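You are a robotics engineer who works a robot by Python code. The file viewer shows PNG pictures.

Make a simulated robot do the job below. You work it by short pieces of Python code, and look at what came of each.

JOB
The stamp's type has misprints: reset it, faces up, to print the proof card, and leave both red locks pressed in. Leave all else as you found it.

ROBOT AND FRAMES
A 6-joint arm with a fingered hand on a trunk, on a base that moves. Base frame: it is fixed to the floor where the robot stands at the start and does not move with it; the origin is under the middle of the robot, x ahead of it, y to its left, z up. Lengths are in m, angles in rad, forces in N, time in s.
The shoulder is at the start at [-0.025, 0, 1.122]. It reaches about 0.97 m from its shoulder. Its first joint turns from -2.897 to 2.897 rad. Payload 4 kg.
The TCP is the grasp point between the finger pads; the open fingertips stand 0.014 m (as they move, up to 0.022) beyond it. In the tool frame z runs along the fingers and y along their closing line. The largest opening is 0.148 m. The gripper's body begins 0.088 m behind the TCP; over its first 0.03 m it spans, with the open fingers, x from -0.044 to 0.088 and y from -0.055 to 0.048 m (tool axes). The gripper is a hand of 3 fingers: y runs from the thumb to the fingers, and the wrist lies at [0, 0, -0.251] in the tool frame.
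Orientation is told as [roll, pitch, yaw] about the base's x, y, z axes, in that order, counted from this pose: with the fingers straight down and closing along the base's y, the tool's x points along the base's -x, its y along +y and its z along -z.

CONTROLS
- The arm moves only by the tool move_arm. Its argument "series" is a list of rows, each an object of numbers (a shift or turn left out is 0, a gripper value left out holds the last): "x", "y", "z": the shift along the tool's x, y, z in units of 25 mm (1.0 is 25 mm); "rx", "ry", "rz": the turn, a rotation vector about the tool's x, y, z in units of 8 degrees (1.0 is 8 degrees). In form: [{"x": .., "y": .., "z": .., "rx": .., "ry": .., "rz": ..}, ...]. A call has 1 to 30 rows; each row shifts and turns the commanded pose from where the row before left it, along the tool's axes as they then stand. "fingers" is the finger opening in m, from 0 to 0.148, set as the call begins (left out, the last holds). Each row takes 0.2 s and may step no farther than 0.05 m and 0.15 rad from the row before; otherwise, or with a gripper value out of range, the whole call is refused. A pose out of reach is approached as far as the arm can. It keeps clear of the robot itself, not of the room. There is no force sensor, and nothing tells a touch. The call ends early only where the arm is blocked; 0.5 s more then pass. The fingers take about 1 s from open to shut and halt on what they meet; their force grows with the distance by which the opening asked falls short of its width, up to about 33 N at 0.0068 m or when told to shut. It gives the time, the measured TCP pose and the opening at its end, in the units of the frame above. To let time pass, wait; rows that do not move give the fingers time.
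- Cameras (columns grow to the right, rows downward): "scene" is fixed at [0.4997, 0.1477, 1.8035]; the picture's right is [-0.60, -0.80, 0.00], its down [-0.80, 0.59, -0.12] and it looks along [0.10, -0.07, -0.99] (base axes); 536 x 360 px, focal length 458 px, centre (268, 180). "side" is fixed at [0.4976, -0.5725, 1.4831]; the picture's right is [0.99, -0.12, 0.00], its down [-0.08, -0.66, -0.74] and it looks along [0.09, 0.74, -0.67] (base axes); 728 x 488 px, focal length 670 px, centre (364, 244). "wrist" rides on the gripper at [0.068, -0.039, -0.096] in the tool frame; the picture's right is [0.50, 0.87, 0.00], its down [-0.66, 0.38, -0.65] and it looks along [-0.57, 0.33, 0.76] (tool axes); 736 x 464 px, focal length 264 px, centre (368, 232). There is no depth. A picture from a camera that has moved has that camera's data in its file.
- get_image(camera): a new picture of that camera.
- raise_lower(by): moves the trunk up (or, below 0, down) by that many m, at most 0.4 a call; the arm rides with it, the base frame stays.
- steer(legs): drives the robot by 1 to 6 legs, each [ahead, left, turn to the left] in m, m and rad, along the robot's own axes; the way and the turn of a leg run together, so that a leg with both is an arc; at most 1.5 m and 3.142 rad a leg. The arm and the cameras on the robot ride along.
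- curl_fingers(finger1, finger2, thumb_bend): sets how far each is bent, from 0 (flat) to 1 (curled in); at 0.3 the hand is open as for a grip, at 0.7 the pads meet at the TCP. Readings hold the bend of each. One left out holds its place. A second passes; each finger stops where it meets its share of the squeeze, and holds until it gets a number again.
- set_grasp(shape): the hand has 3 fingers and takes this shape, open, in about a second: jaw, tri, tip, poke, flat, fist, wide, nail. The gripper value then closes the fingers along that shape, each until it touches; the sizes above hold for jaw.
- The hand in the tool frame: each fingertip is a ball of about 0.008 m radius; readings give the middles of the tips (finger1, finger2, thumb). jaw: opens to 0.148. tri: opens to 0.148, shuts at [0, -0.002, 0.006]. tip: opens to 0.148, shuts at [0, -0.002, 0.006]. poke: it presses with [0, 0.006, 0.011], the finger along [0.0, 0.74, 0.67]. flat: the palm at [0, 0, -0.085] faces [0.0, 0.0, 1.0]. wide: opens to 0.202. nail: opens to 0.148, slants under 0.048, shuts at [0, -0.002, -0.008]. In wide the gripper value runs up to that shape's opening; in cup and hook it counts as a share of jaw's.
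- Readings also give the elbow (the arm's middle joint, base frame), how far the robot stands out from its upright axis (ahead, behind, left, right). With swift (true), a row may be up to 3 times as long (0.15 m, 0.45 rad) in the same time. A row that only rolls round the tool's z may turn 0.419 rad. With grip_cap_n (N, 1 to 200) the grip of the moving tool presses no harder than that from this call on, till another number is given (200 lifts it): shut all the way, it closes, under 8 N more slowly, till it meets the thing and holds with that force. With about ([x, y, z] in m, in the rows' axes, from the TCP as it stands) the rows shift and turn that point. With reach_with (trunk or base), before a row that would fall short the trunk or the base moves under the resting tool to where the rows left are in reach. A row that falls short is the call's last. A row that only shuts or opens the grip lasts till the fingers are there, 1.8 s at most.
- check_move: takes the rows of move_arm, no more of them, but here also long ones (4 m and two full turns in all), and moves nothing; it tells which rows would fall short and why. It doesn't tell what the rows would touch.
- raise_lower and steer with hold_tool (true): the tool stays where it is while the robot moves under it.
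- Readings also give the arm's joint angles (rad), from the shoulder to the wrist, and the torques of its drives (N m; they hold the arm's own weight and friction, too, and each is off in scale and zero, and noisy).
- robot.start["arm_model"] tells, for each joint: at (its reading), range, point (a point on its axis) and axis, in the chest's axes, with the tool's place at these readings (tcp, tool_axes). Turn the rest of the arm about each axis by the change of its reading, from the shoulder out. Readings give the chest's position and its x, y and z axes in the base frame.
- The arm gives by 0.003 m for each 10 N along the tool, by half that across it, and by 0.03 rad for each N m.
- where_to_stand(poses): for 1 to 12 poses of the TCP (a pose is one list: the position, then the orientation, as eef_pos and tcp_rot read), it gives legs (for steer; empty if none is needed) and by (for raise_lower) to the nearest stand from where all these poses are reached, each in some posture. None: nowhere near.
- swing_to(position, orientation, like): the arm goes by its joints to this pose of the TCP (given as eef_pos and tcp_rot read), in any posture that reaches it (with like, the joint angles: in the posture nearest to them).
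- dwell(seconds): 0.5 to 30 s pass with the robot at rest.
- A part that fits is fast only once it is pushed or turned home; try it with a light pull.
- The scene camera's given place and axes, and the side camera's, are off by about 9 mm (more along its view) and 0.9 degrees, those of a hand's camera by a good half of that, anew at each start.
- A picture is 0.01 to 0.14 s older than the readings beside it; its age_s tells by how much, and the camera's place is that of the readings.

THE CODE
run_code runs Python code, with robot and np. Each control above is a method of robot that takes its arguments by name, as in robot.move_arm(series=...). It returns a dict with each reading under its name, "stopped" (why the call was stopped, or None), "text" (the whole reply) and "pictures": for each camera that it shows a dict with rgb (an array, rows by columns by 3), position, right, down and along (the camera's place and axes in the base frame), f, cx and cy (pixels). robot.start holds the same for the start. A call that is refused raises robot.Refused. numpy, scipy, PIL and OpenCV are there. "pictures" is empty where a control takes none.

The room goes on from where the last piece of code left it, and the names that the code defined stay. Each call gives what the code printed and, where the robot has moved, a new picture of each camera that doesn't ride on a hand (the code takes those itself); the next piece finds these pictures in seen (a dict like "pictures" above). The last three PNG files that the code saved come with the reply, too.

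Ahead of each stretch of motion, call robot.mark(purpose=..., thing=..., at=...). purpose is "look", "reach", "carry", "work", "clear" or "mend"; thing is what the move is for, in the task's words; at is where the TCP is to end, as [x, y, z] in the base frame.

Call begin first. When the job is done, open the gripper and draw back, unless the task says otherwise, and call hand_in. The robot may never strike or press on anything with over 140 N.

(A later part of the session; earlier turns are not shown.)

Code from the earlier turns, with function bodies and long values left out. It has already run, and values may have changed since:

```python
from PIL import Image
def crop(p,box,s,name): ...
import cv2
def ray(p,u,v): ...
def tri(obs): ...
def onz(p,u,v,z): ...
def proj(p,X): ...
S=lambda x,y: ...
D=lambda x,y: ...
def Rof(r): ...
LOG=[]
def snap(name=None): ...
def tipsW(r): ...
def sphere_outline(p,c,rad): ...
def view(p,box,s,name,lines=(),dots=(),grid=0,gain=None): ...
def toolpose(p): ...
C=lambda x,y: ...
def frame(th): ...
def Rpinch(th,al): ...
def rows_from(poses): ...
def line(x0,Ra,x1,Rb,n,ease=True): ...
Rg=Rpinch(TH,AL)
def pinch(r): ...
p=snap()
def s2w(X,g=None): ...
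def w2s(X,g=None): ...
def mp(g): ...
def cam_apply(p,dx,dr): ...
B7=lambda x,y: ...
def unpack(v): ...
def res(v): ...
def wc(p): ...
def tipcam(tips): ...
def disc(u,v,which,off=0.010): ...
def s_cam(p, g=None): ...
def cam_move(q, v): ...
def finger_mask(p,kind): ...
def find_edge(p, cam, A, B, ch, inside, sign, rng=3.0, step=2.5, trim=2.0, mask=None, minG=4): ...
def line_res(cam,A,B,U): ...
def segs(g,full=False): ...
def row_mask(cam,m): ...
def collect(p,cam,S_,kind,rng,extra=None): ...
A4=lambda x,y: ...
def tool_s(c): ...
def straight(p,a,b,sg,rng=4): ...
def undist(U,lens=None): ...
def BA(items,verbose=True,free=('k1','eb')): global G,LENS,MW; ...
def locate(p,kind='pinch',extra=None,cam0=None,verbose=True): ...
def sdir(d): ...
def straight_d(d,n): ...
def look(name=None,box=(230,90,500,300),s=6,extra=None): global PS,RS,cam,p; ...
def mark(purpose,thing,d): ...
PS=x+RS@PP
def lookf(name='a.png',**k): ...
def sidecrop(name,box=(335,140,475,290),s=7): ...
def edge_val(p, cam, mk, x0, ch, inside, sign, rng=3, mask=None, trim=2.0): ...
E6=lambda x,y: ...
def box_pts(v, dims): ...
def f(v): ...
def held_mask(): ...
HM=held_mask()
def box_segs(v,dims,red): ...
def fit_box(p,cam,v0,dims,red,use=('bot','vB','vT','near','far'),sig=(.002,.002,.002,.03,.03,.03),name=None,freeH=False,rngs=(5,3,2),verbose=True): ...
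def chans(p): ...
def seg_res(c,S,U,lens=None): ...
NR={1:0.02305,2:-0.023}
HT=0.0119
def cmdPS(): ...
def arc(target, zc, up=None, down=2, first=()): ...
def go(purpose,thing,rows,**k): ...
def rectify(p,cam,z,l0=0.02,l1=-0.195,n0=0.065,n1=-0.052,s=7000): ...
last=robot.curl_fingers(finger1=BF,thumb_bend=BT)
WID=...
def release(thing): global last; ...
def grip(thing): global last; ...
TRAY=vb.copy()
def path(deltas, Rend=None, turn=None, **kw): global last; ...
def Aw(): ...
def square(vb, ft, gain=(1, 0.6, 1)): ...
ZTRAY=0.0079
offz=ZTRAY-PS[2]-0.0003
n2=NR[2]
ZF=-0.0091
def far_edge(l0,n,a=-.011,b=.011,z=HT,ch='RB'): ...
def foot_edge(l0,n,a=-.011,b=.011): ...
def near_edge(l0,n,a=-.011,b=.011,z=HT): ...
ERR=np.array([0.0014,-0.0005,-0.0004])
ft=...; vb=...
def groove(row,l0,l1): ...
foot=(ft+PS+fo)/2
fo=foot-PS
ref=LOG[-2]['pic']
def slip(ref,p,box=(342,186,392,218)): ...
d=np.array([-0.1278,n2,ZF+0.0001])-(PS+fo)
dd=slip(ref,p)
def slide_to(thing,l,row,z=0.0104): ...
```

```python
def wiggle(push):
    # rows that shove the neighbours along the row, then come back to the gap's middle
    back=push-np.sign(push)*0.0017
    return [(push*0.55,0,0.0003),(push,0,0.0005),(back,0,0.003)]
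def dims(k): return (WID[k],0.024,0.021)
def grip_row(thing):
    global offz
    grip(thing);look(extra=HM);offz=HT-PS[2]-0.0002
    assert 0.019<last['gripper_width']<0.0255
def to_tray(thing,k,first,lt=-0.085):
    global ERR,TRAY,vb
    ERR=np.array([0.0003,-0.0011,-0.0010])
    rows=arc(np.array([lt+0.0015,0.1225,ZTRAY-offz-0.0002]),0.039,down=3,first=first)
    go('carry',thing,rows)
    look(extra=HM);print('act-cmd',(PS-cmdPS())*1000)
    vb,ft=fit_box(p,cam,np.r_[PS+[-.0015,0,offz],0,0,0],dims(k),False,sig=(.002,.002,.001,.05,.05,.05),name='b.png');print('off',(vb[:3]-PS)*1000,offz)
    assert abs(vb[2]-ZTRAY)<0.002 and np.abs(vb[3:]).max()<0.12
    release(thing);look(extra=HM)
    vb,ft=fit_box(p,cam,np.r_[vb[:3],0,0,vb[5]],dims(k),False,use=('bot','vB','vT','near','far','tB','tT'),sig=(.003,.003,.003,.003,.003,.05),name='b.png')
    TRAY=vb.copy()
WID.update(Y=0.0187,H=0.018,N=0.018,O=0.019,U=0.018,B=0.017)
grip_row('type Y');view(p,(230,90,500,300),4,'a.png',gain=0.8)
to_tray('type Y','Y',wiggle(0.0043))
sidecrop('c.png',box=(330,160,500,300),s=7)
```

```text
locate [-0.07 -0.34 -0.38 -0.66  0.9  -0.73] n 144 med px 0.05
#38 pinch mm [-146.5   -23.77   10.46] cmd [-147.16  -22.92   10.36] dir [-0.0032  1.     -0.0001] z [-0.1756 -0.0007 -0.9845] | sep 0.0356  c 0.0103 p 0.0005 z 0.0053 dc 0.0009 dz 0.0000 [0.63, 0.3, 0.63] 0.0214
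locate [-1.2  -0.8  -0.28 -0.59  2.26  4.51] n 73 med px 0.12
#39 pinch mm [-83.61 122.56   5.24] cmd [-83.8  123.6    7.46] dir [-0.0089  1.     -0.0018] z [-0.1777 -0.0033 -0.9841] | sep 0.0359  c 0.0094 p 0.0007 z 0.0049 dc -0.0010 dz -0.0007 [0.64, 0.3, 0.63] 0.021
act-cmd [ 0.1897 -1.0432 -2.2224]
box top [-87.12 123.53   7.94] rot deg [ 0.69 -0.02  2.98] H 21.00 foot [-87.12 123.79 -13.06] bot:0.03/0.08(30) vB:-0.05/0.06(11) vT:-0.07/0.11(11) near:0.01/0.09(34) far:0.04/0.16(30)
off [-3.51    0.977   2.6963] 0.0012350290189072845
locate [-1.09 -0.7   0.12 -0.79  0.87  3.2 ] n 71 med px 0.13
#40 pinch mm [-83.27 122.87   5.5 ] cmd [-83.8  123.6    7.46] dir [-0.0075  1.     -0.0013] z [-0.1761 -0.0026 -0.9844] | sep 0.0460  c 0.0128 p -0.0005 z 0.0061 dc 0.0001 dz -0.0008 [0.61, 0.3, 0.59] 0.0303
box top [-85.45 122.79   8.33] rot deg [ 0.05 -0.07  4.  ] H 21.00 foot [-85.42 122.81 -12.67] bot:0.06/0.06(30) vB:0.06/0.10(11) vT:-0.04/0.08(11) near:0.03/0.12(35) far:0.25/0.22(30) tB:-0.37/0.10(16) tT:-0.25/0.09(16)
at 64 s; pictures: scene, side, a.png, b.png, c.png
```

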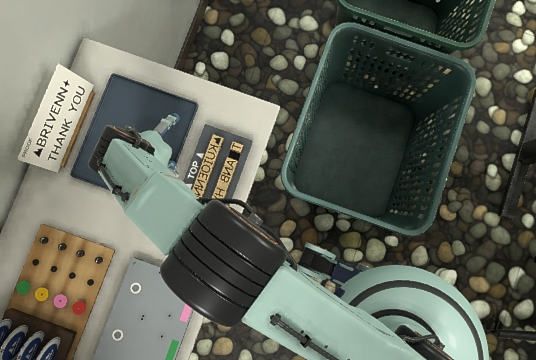

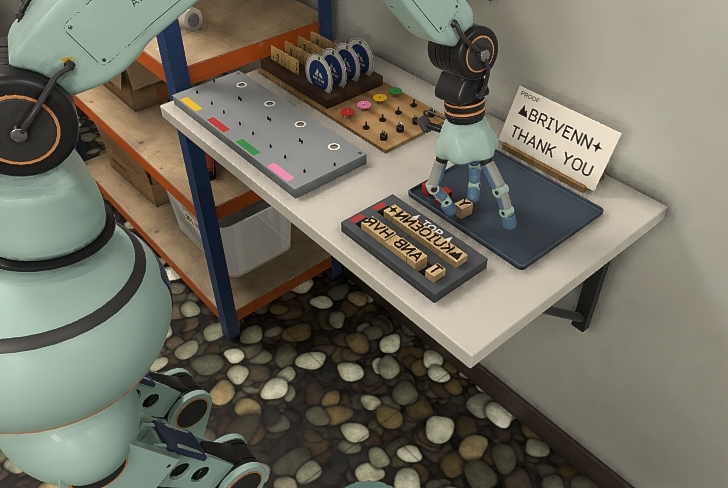

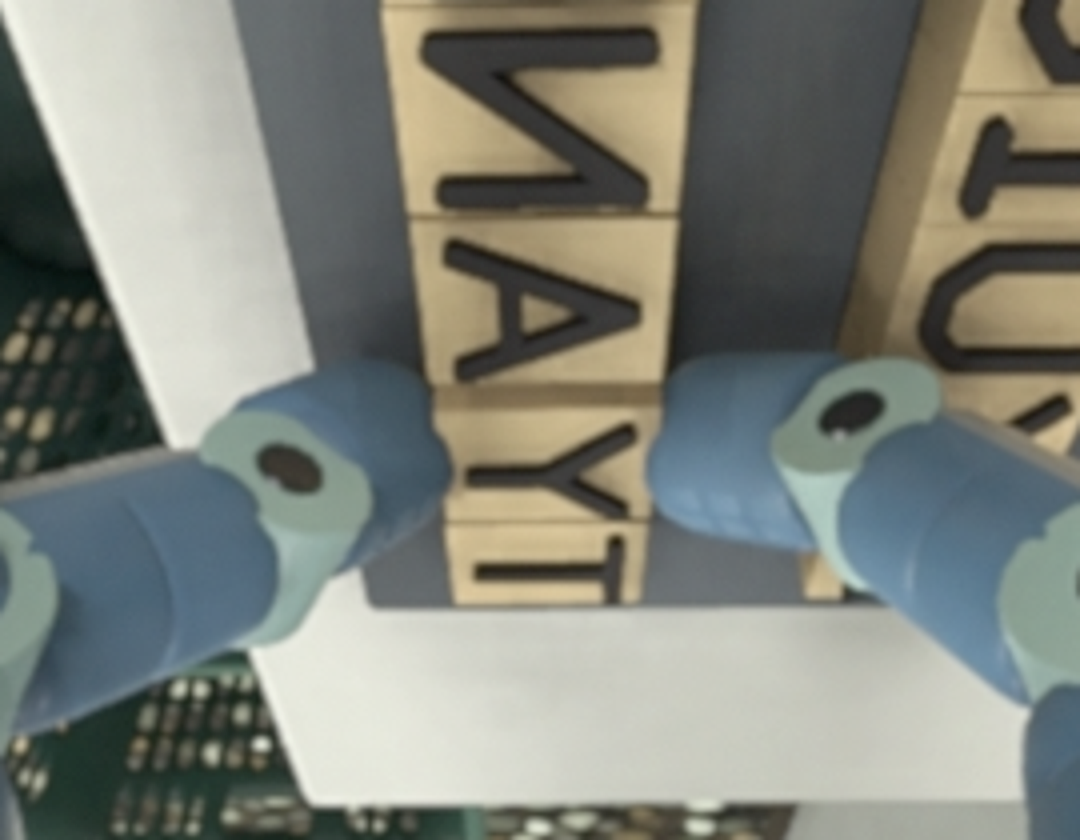

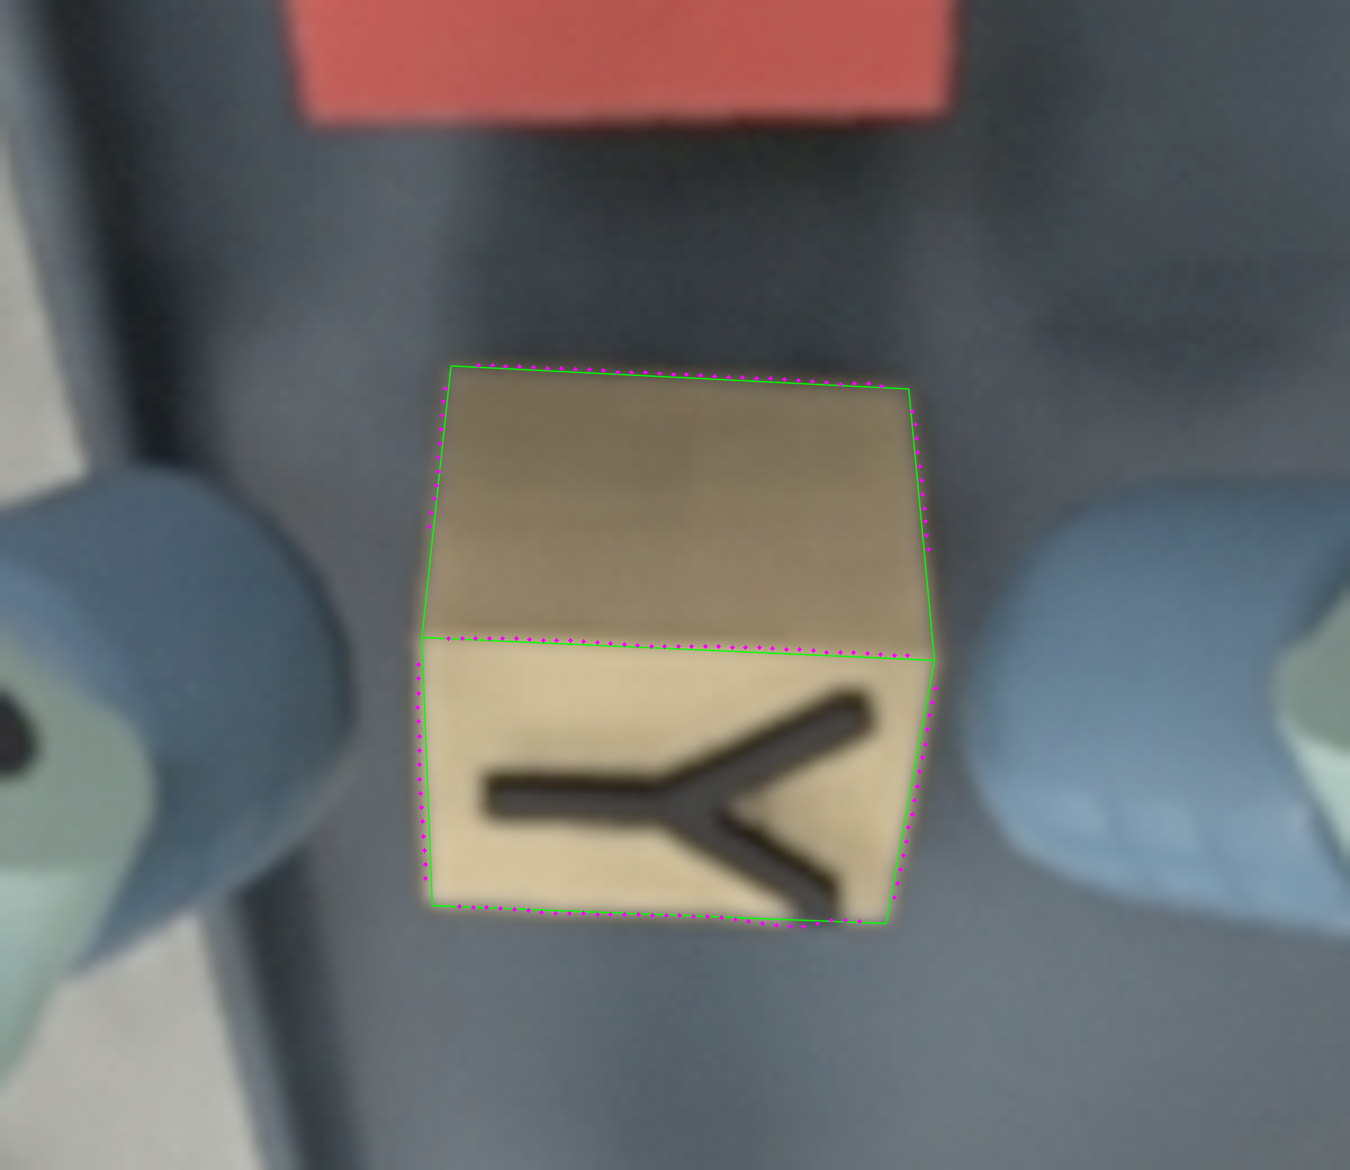

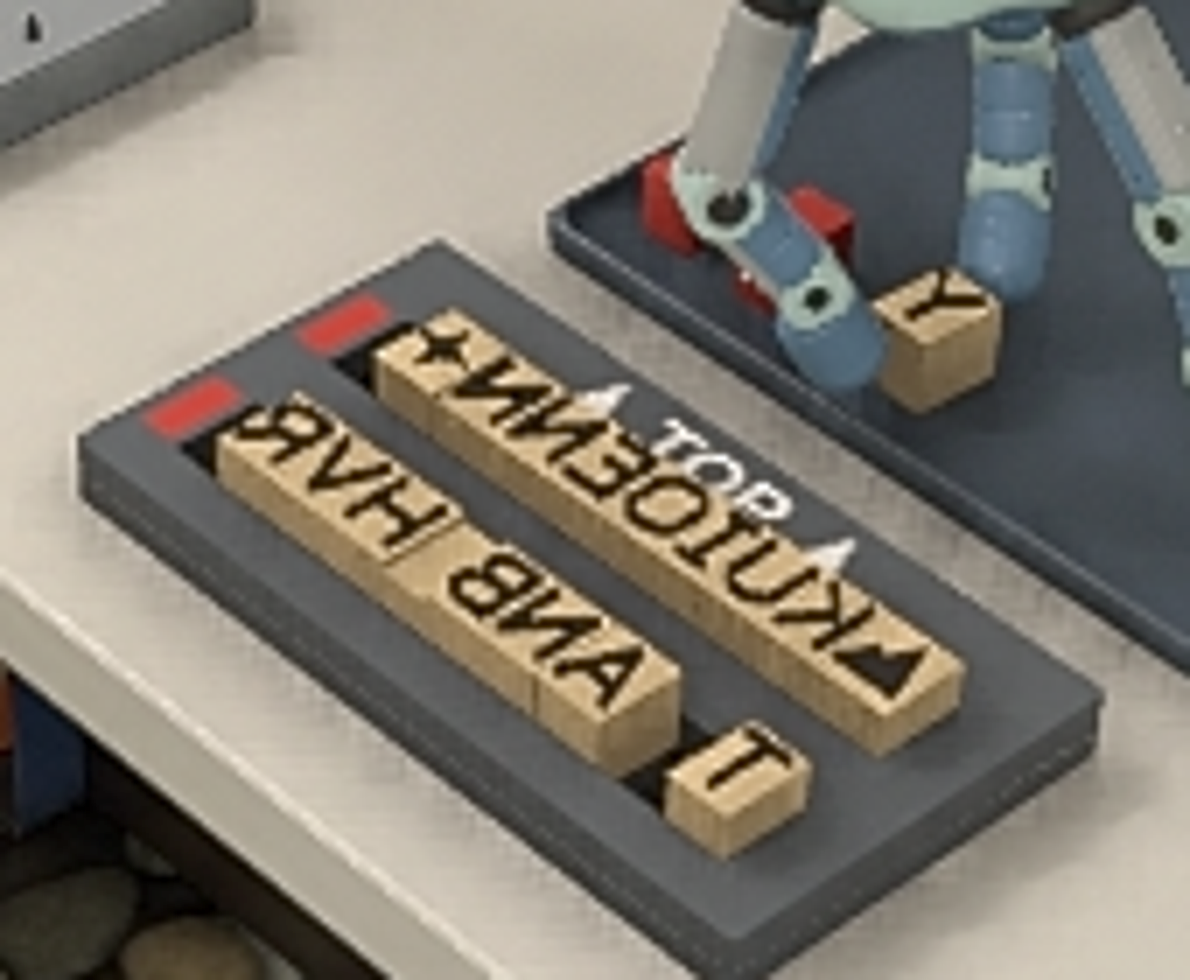

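```python
BT,BF=0.629,0.637
def reach_row(thing,l,row,err):
    global ERR
    ERR=np.array(err)
    go('reach',thing,arc([l+0.0016,NR[row]+0.0002,0.0105],0.026,down=3),Rend=Rg,turn=(2,5))
    look(extra=HM);print('act-cmd',(PS-cmdPS())*1000,'off',(np.array([l,NR[row],HT])-PS)*1000)
    view(p,(230,90,500,300),5,'a.png',gain=0.8)
    Image.fromarray(rectify(p,cam,HT,n0=0.045,n1=-0.042)).save('c.png')
reach_row('type H',-0.060,2,[0.0006,0.0003,-0.0005])
```

```text
locate [-0.46  0.32  0.33  1.96 -0.28 -1.58] n 246 med px 0.05
#41 pinch mm [-58.57 -24.45   9.68] cmd [-59.  -23.1  11. ] dir [-0.0024  1.      0.0004] z [-0.1745 -0.0001 -0.9847] | sep 0.0451  c 0.0121 p -0.0009 z 0.0064 dc -0.0012 dz -0.0002 [0.61, 0.3, 0.59] 0.0302
act-cmd [ 0.4278 -1.3525 -1.3192] off [-1.4278  1.4525  2.2192]
at 67 s; pictures: scene, side, a.png, c.png
```

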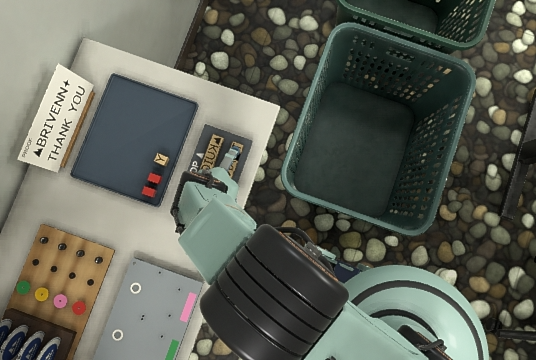

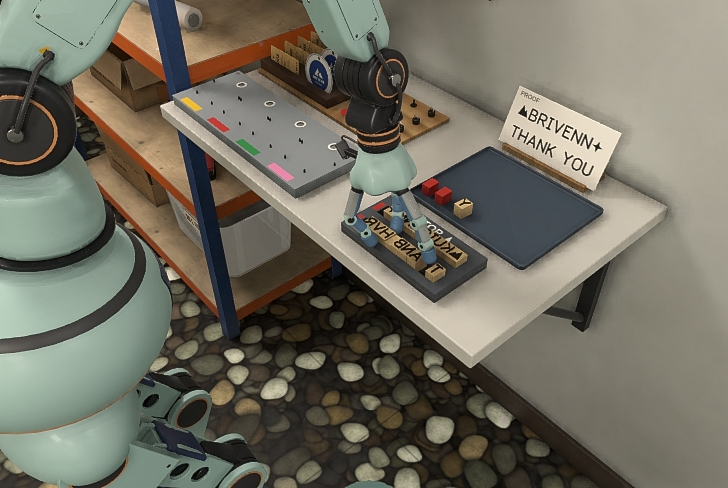

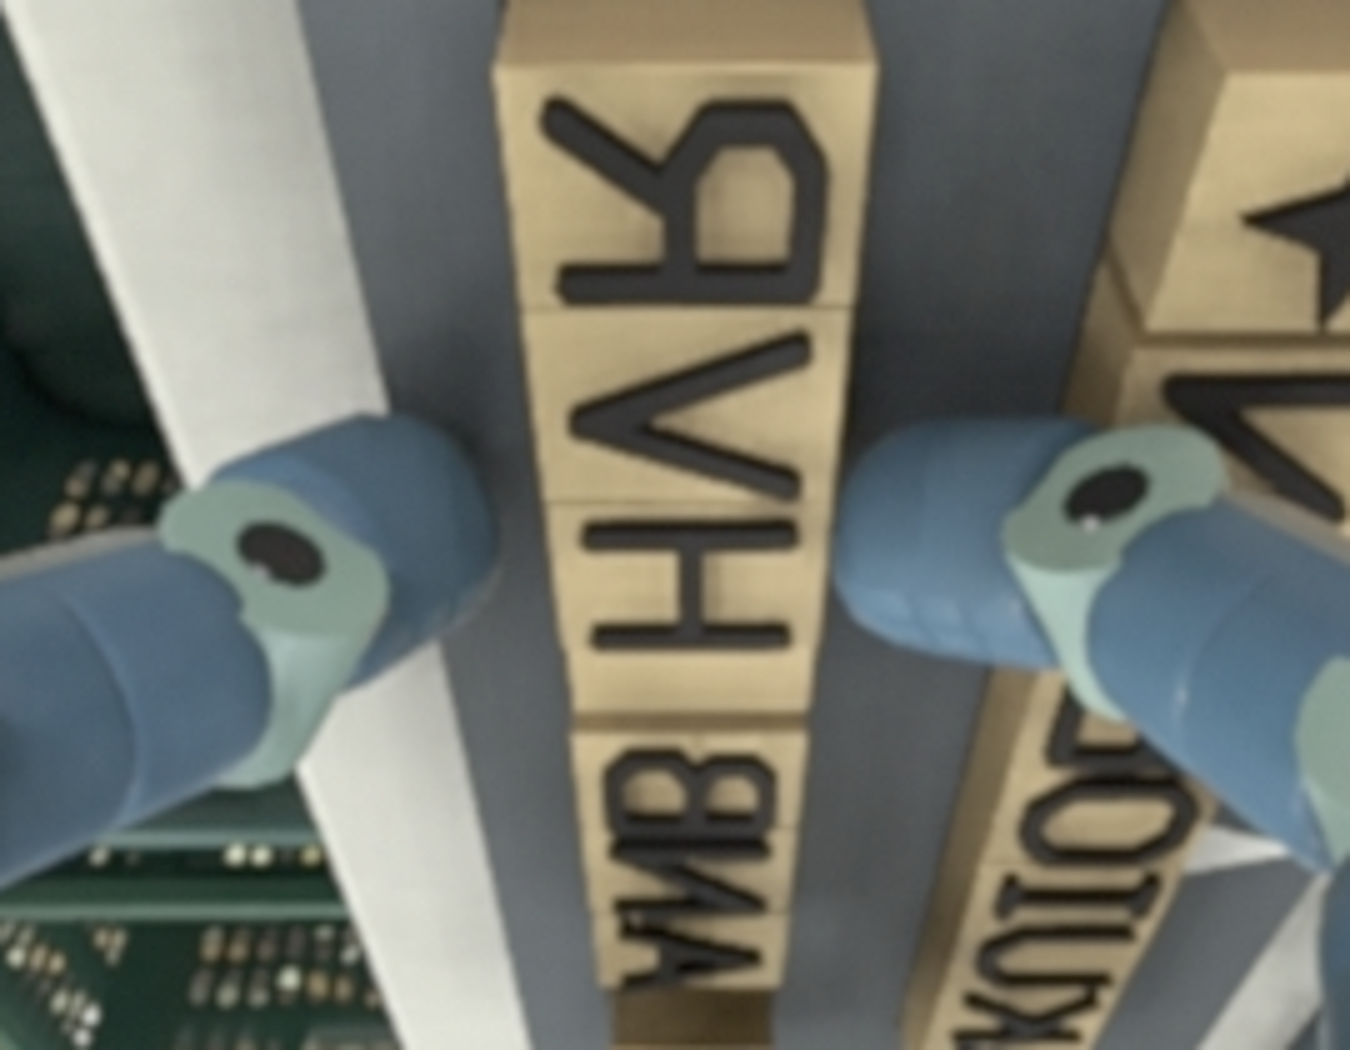

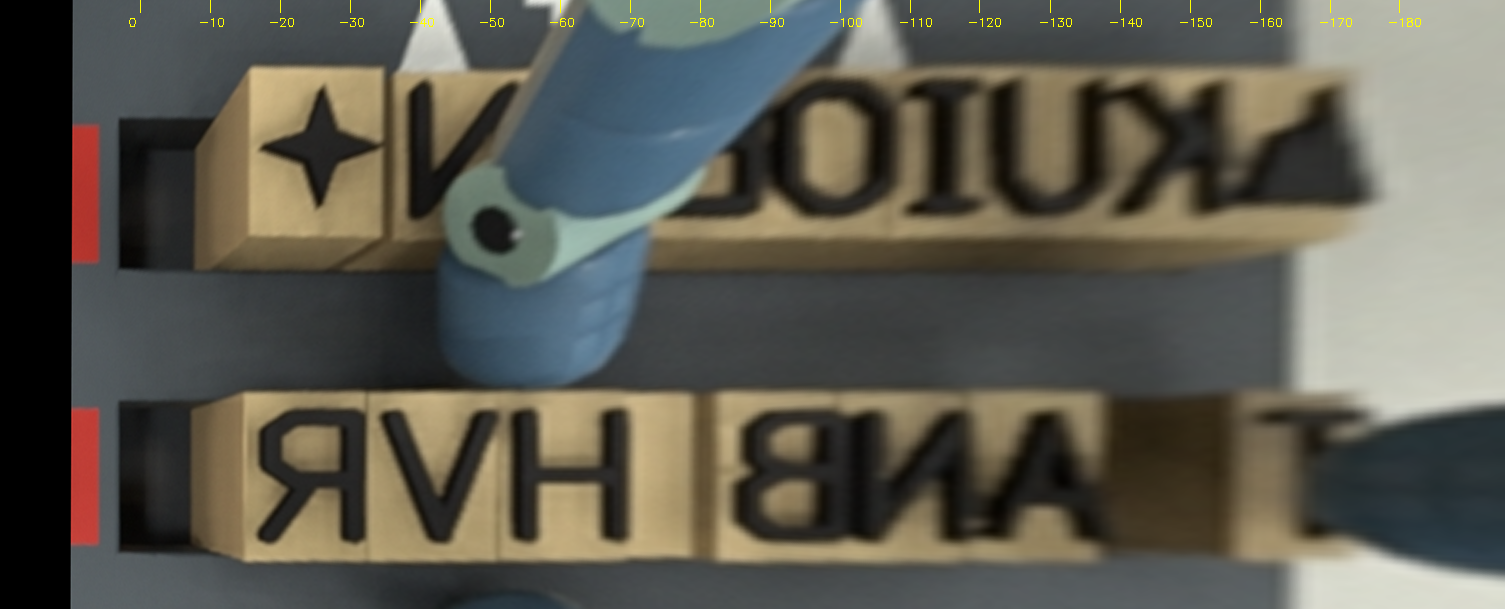

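```python
def centre(thing,l,row,tol=0.0009):
    d=np.array([l+0.0016,NR[row]+0.0001,0.0104])-PS
    if abs(d[1])>tol or abs(d[0])>0.0016 or abs(d[2])>0.0012: go('reach',thing,[d]);print('centred by',d*1000)
centre('type H',-0.0601,2)
grip_row('type H');view(p,(230,90,500,300),4,'a.png',gain=0.8)
rows=[np.array(r) for r in wiggle(0.0043)]+[np.array([0.0026,0,0.013]),np.array([0.002,0,0.026]),np.array([-0.010,0,0.030]),np.array([-0.035,0,0.031]),np.array([-0.052,0,0.031])]
go('carry','type H',rows)
look(extra=HM)
vb,ft=fit_box(p,cam,np.r_[PS+[-.0017,0,offz],0,0,0],dims('H'),False,sig=(.002,.002,.0003,.05,.05,.05),name='b.png');print('off',(vb[:3]-PS)*1000,offz)
Image.fromarray(rectify(p,cam,HT,n0=0.045,n1=-0.042)).save('c.png')
```

```text
centred by [0.0722 1.5525 0.7192]
locate [-0.05 -0.46 -0.07  2.24 -0.24 -0.52] n 242 med px 0.06
#42 pinch mm [-58.2  -23.54  10.7 ] cmd [-58.93 -21.55  11.72] dir [-0.0025  1.      0.0008] z [-0.1746  0.0004 -0.9846] | sep 0.0385  c 0.0112 p -0.0007 z 0.0058 dc -0.0010 dz 0.0006 [0.62, 0.3, 0.61] 0.0244
locate [-1.8  -0.01  0.48 -0.66 -1.55  1.17] n 146 med px 0.07
#43 pinch mm [-111.34  -22.25   41.94] cmd [-110.93  -21.55   42.72] dir [-0.003   1.     -0.0014] z [-0.171  -0.0019 -0.9853] | sep 0.0369  c 0.0108 p -0.0003 z 0.0063 dc -0.0012 dz -0.0003 [0.63, 0.3, 0.62] 0.0222
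box top [-115.64  -20.32   42.4 ] rot deg [  4.36   1.02 -24.98] H 21.00 foot [-115.66  -18.7    21.47] bot:-0.24/0.75(7) vB:1.01/1.00(7) vT:0.22/0.19(11) near:-0.01/0.51(22)
off [-4.2989  1.9317  0.4579] 0.0010045825121601883
at 70 s; pictures: scene, side, a.png, b.png, c.png
```

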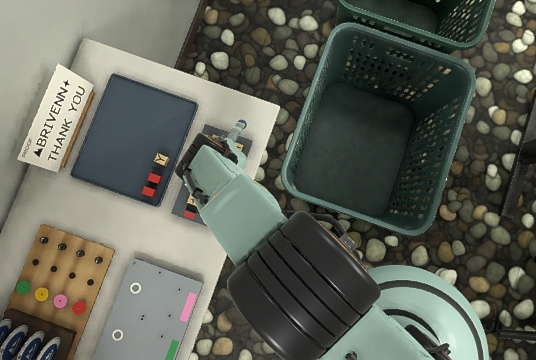

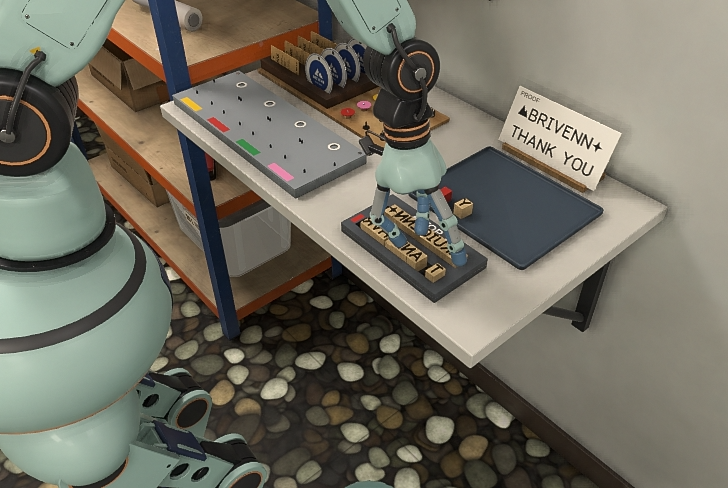

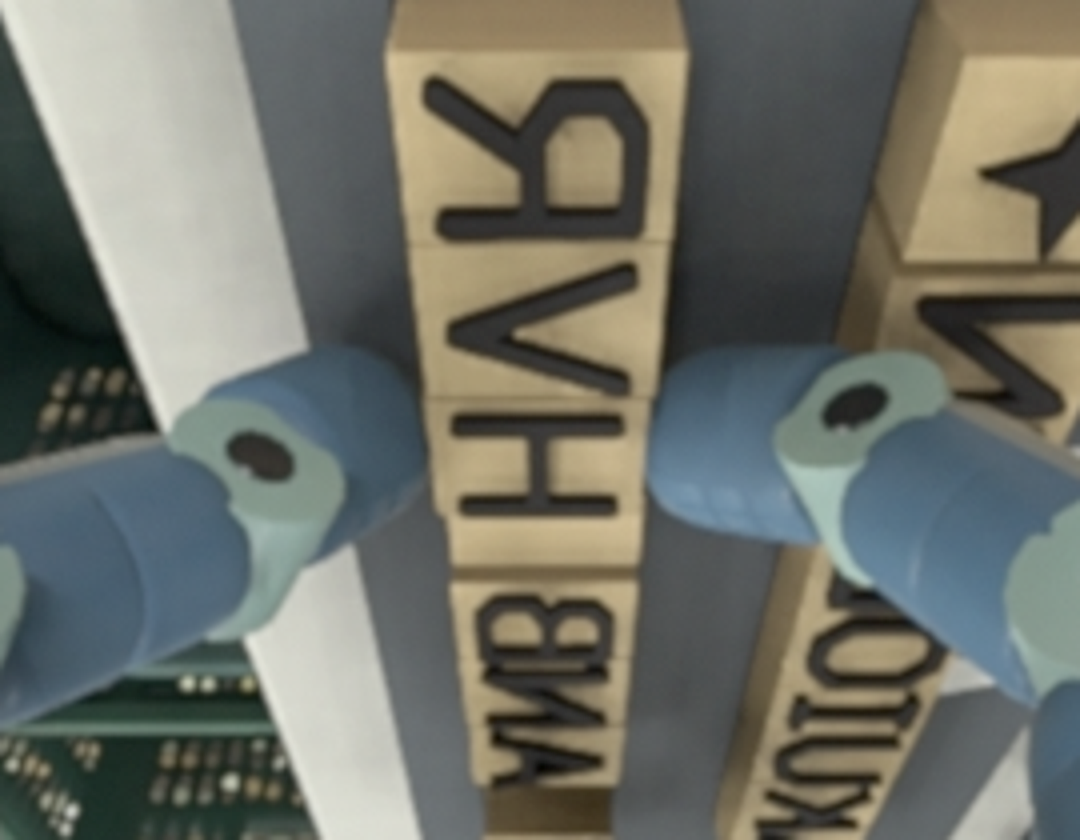

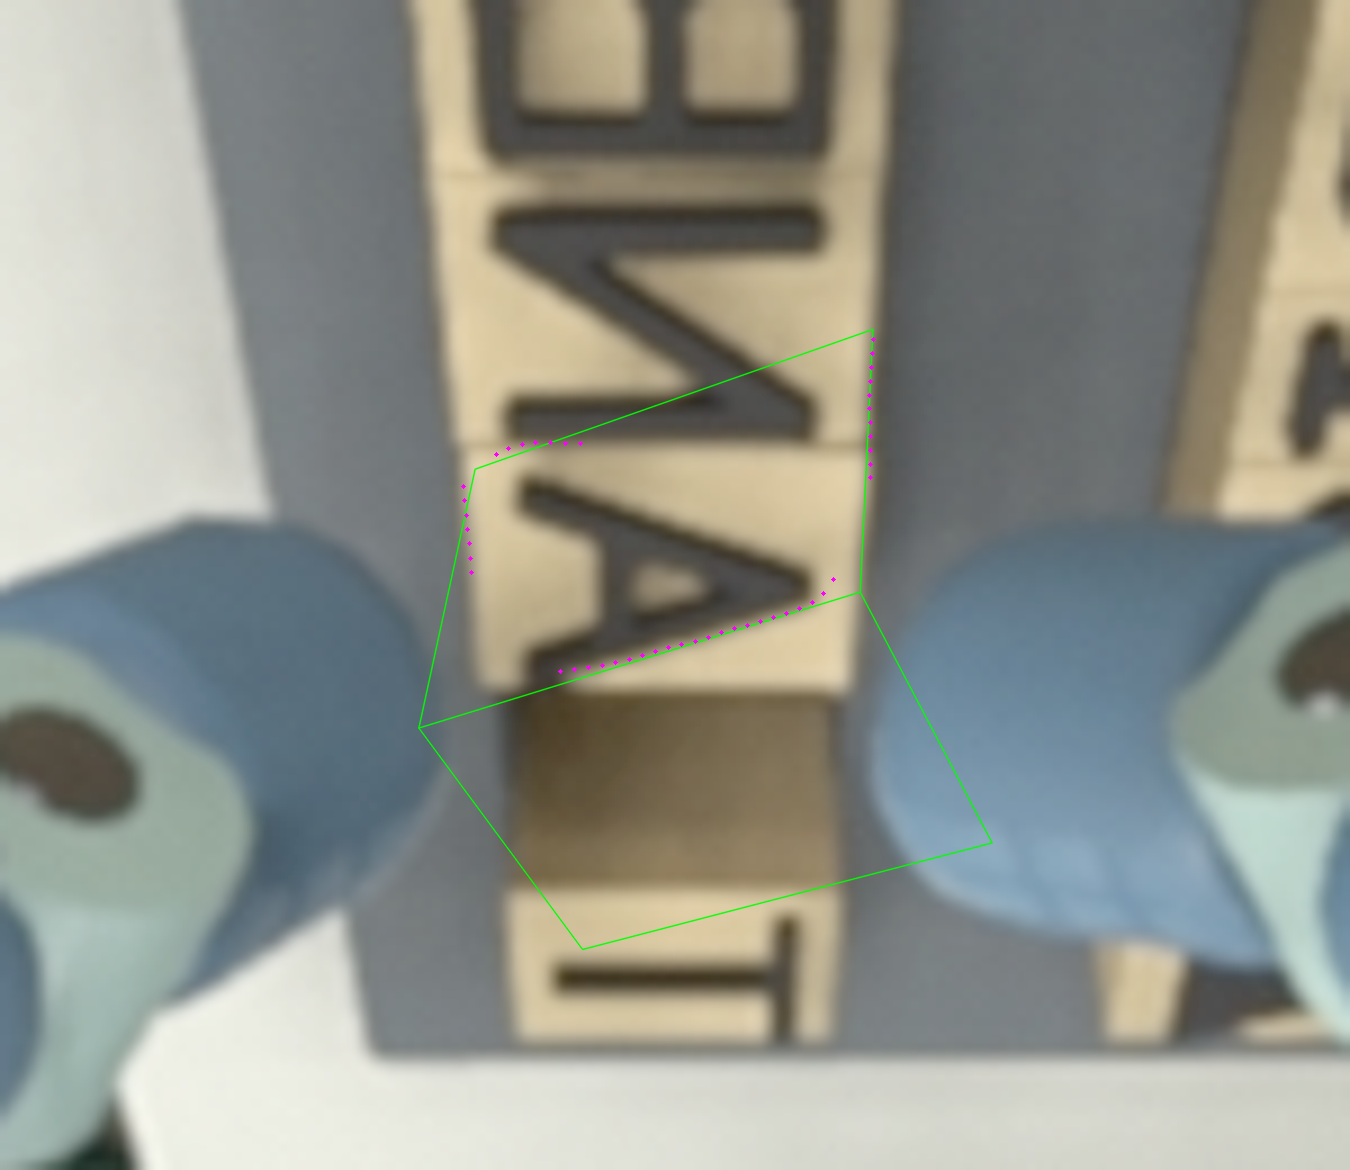

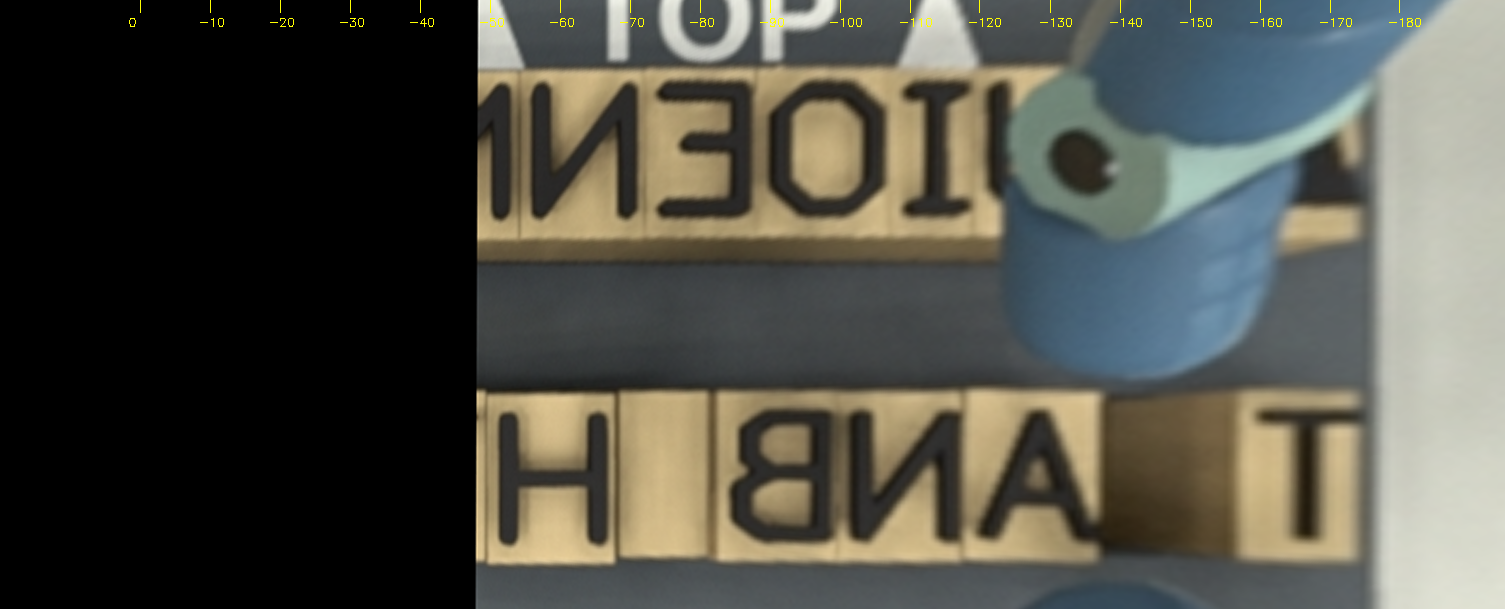

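```python
print('gap',far_edge(-0.137,n2,-0.005,0.011),near_edge(-0.157,n2,-0.011,0.004))
BT,BF=0.6325,0.6345
OF,OT=0.610,0.608
mark('mend','type H',np.zeros(3));last=robot.curl_fingers(finger1=OF,thumb_bend=OT)
ERR=np.array([0.0004,-0.0011,-0.0009])
go('mend','type H',arc([-0.0587+0.0014,NR[2]+0.0001,0.0104],0.027,down=3))
look(extra=HM);print('act-cmd',(PS-cmdPS())*1000,'off',(np.array([-0.0587,NR[2],HT])-PS)*1000)
view(p,(230,90,500,300),5,'a.png',gain=0.8)
Image.fromarray(rectify(p,cam,HT,n0=0.045,n1=-0.042)).save('c.png')
```

```text
gap (np.float64(-136.6), 17) (np.float64(-157.08), 14)
locate [-0.23 -0.22  0.01  0.31 -1.62 -2.85] n 259 med px 0.05
#44 pinch mm [-56.27 -22.2   10.87] cmd [-57.7 -21.8  11.3] dir [-0.0025  1.      0.    ] z [-0.1745 -0.0004 -0.9847] | sep 0.0426  c 0.0122 p -0.0011 z 0.0057 dc -0.0010 dz 0.0005 [0.61, 0.3, 0.6] 0.0291
act-cmd [ 1.434 -0.405 -0.434] off [-2.434 -0.795  1.034]
at 73 s; pictures: scene, side, a.png, c.png
```

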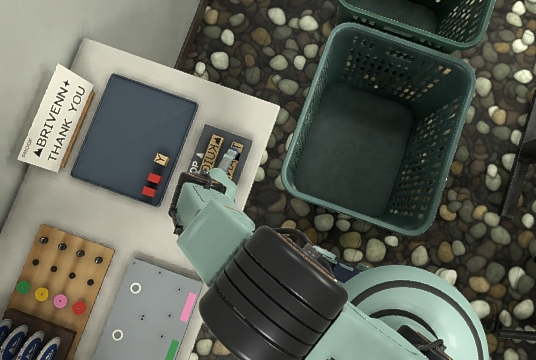

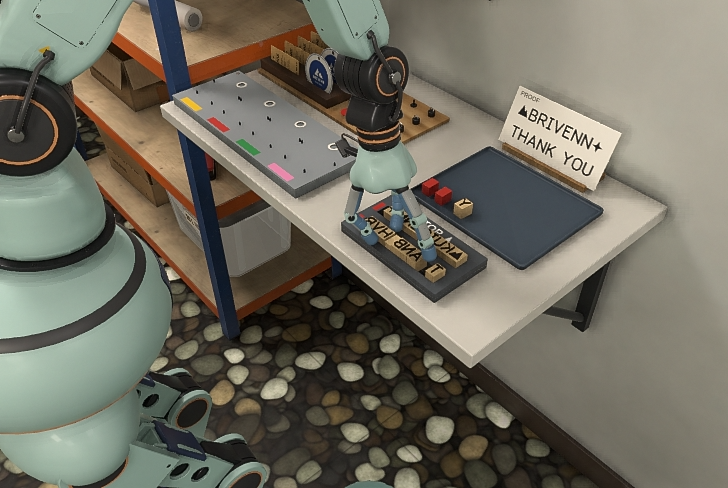

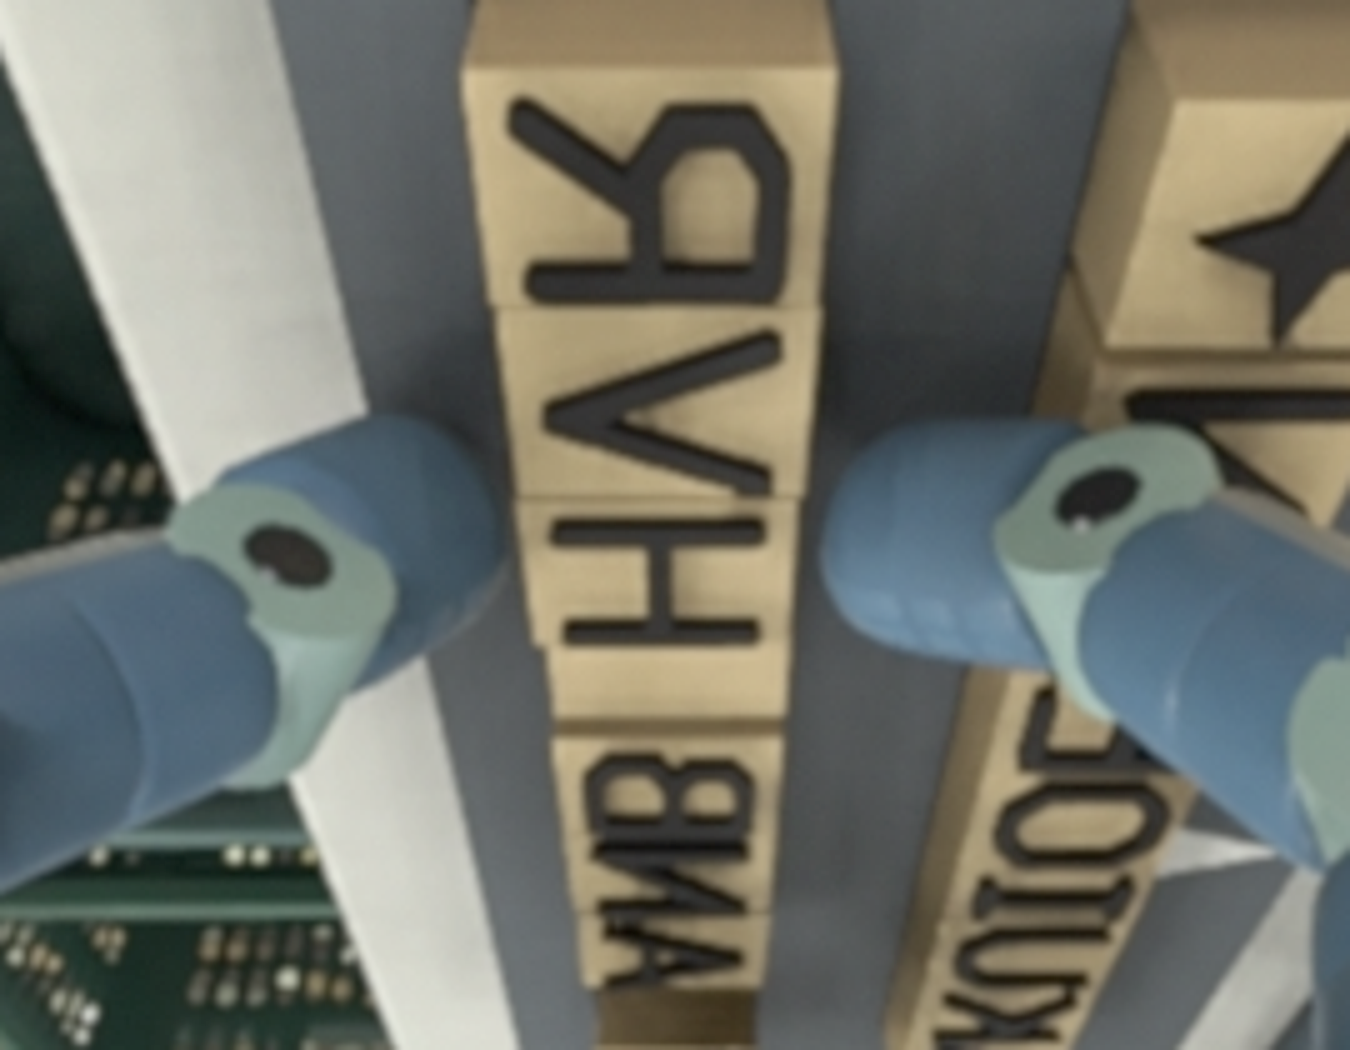

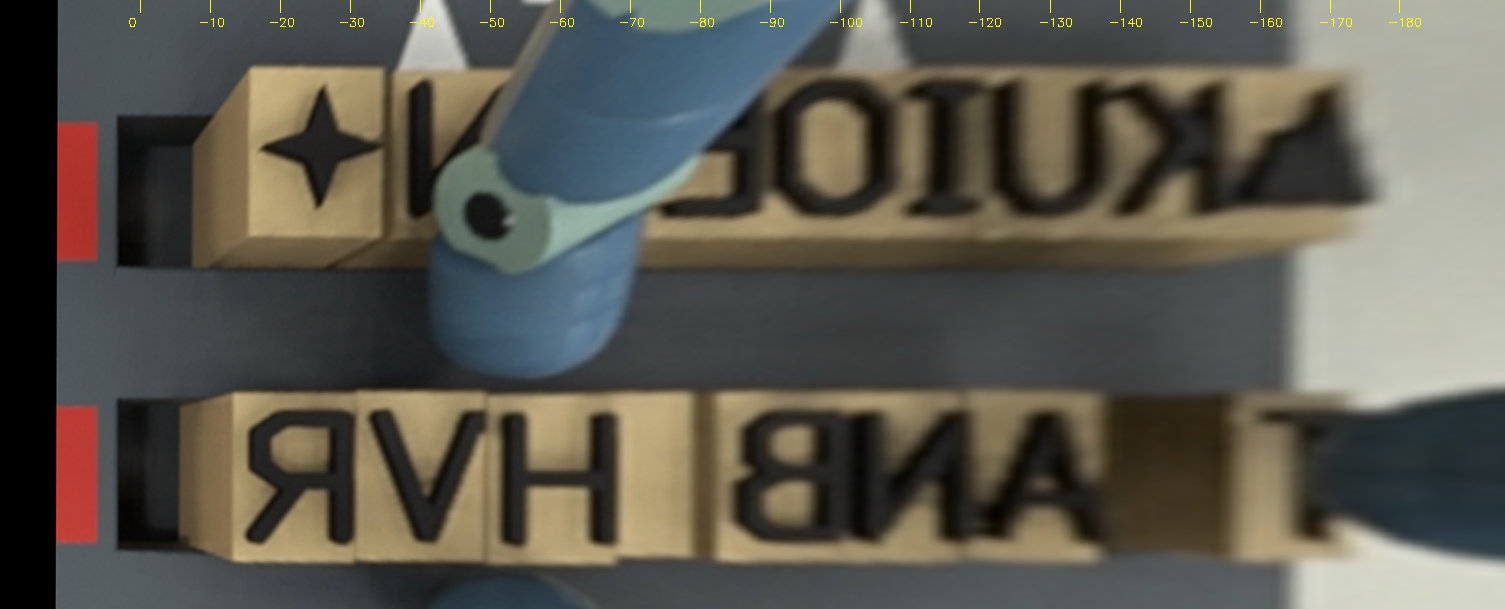

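```python
def piece_n(l,row,half=0.004):
    # the piece's middle across the row, from its two top side edges
    a=edge_val(p,cam,lambda x:((l+half,x,HT),(l-half,x,HT)),NR[row]-.012,'RB',(l,NR[row],HT),1,trim=0.5)
    b=edge_val(p,cam,lambda x:((l+half,x,HT),(l-half,x,HT)),NR[row]+.012,'RB',(l,NR[row],HT),1,trim=0.5)
    print('piece n',a,b);return (a[0]+b[0])/2000
def centre(thing,l,row,tol=0.0005):
    n=piece_n(l,row)
    if not abs(n-NR[row])<0.001: n=NR[row]
    d=np.array([l+0.0014,n+0.0001,0.0104])-PS
    if abs(d[1])>tol or abs(d[0])>0.0016 or abs(d[2])>0.0012: go('reach',thing,[d]);print('centred by',d*1000)
centre('type H',-0.0587,2)
grip_row('type H');view(p,(230,90,500,300),5,'a.png',gain=0.8)
```

```text
piece n (np.float64(-35.49), 8) (np.float64(-11.28), 8)
centred by [-1.034 -1.08  -0.466]
locate [-0.07  0.44 -0.53  1.02  0.63 -0.43] n 243 med px 0.06
#45 pinch mm [-57.64 -23.83  10.21] cmd [-58.73 -22.88  10.83] dir [-0.0022  1.      0.0006] z [-0.1744  0.0002 -0.9847] | sep 0.0376  c 0.0098 p 0.0011 z 0.0070 dc -0.0010 dz -0.0005 [0.63, 0.3, 0.64] 0.0212
at 74 s; pictures: scene, side, a.png
```

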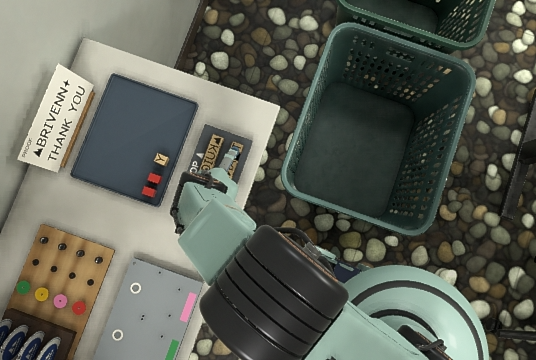

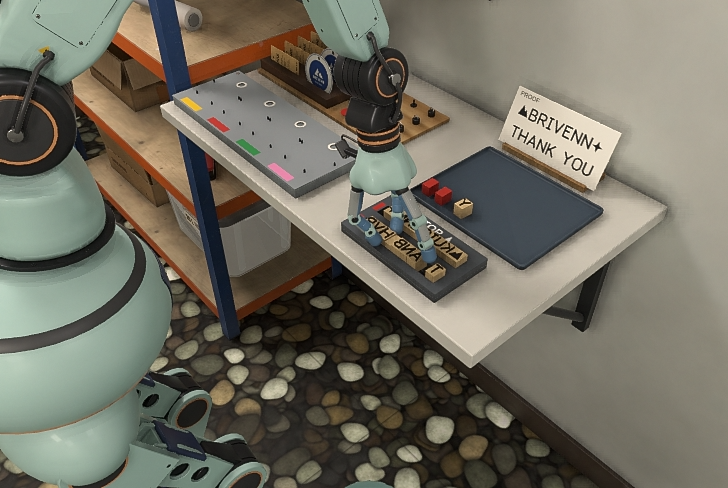

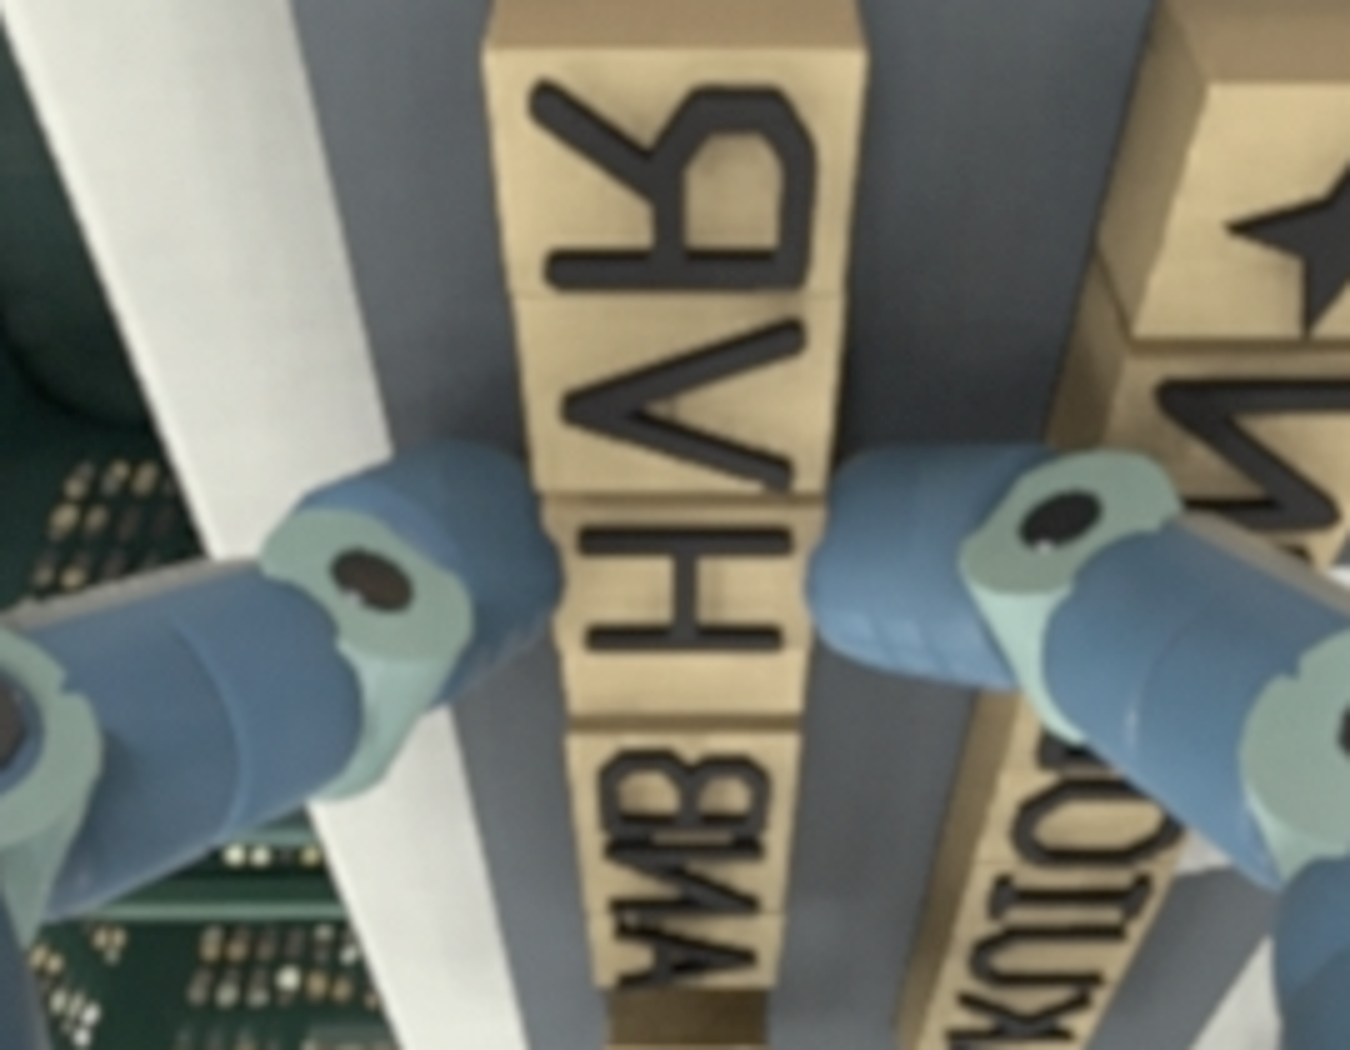

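```python
def grip_row(thing):
    global offz
    grip(thing);look(extra=HM);offz=HT-PS[2]-0.0002
    assert 0.019<last['gripper_width']<0.0233,'light grip'
WID['H']=0.0182
rows=[np.array(r) for r in wiggle(0.0042)]+[np.array([0.0025,0,0.013]),np.array([0.002,0,0.026]),np.array([-0.010,0,0.030]),np.array([-0.040,0,0.031]),np.array([-0.072,0,0.031]),np.array([-0.084,0,0.030])]
go('carry','type H',rows)
look(extra=HM)
vb,ft=fit_box(p,cam,np.r_[PS+[-.003,0.001,offz],0,0,0],dims('H'),False,sig=(.002,.002,.0003,.05,.05,.05),name='b.png');print('off',(vb[:3]-PS)*1000,offz)
print('A far',far_edge(-0.1366,n2,-0.005,0.011))
Image.fromarray(rectify(p,cam,HT,n0=0.045,n1=-0.042)).save('c.png')
```

```text
locate [-0.91 -0.66  0.39 -0.21  0.14 -1.7 ] n 110 med px 0.07
#46 pinch mm [-142.75  -25.12   39.82] cmd [-142.73  -22.88   40.83] dir [-0.0037  1.     -0.0006] z [-0.173  -0.0012 -0.9849] | sep 0.0367  c 0.0112 p 0.0000 z 0.0060 dc -0.0012 dz -0.0005 [0.63, 0.3, 0.64] 0.0211
box top [-145.36  -24.44   40.79] rot deg [0.57 0.89 1.08] H 21.00 foot [-145.69  -24.23   19.79] bot:0.07/0.15(30) vB:-0.11/0.05(10) vT:-0.11/0.05(10) near:0.04/0.04(7) far:0.40/0.22(4)
off [-2.6103  0.6797  0.9692] 0.0014862465416817018
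A far (np.float64(-136.75), 21)
at 77 s; pictures: scene, side, b.png, c.png
```

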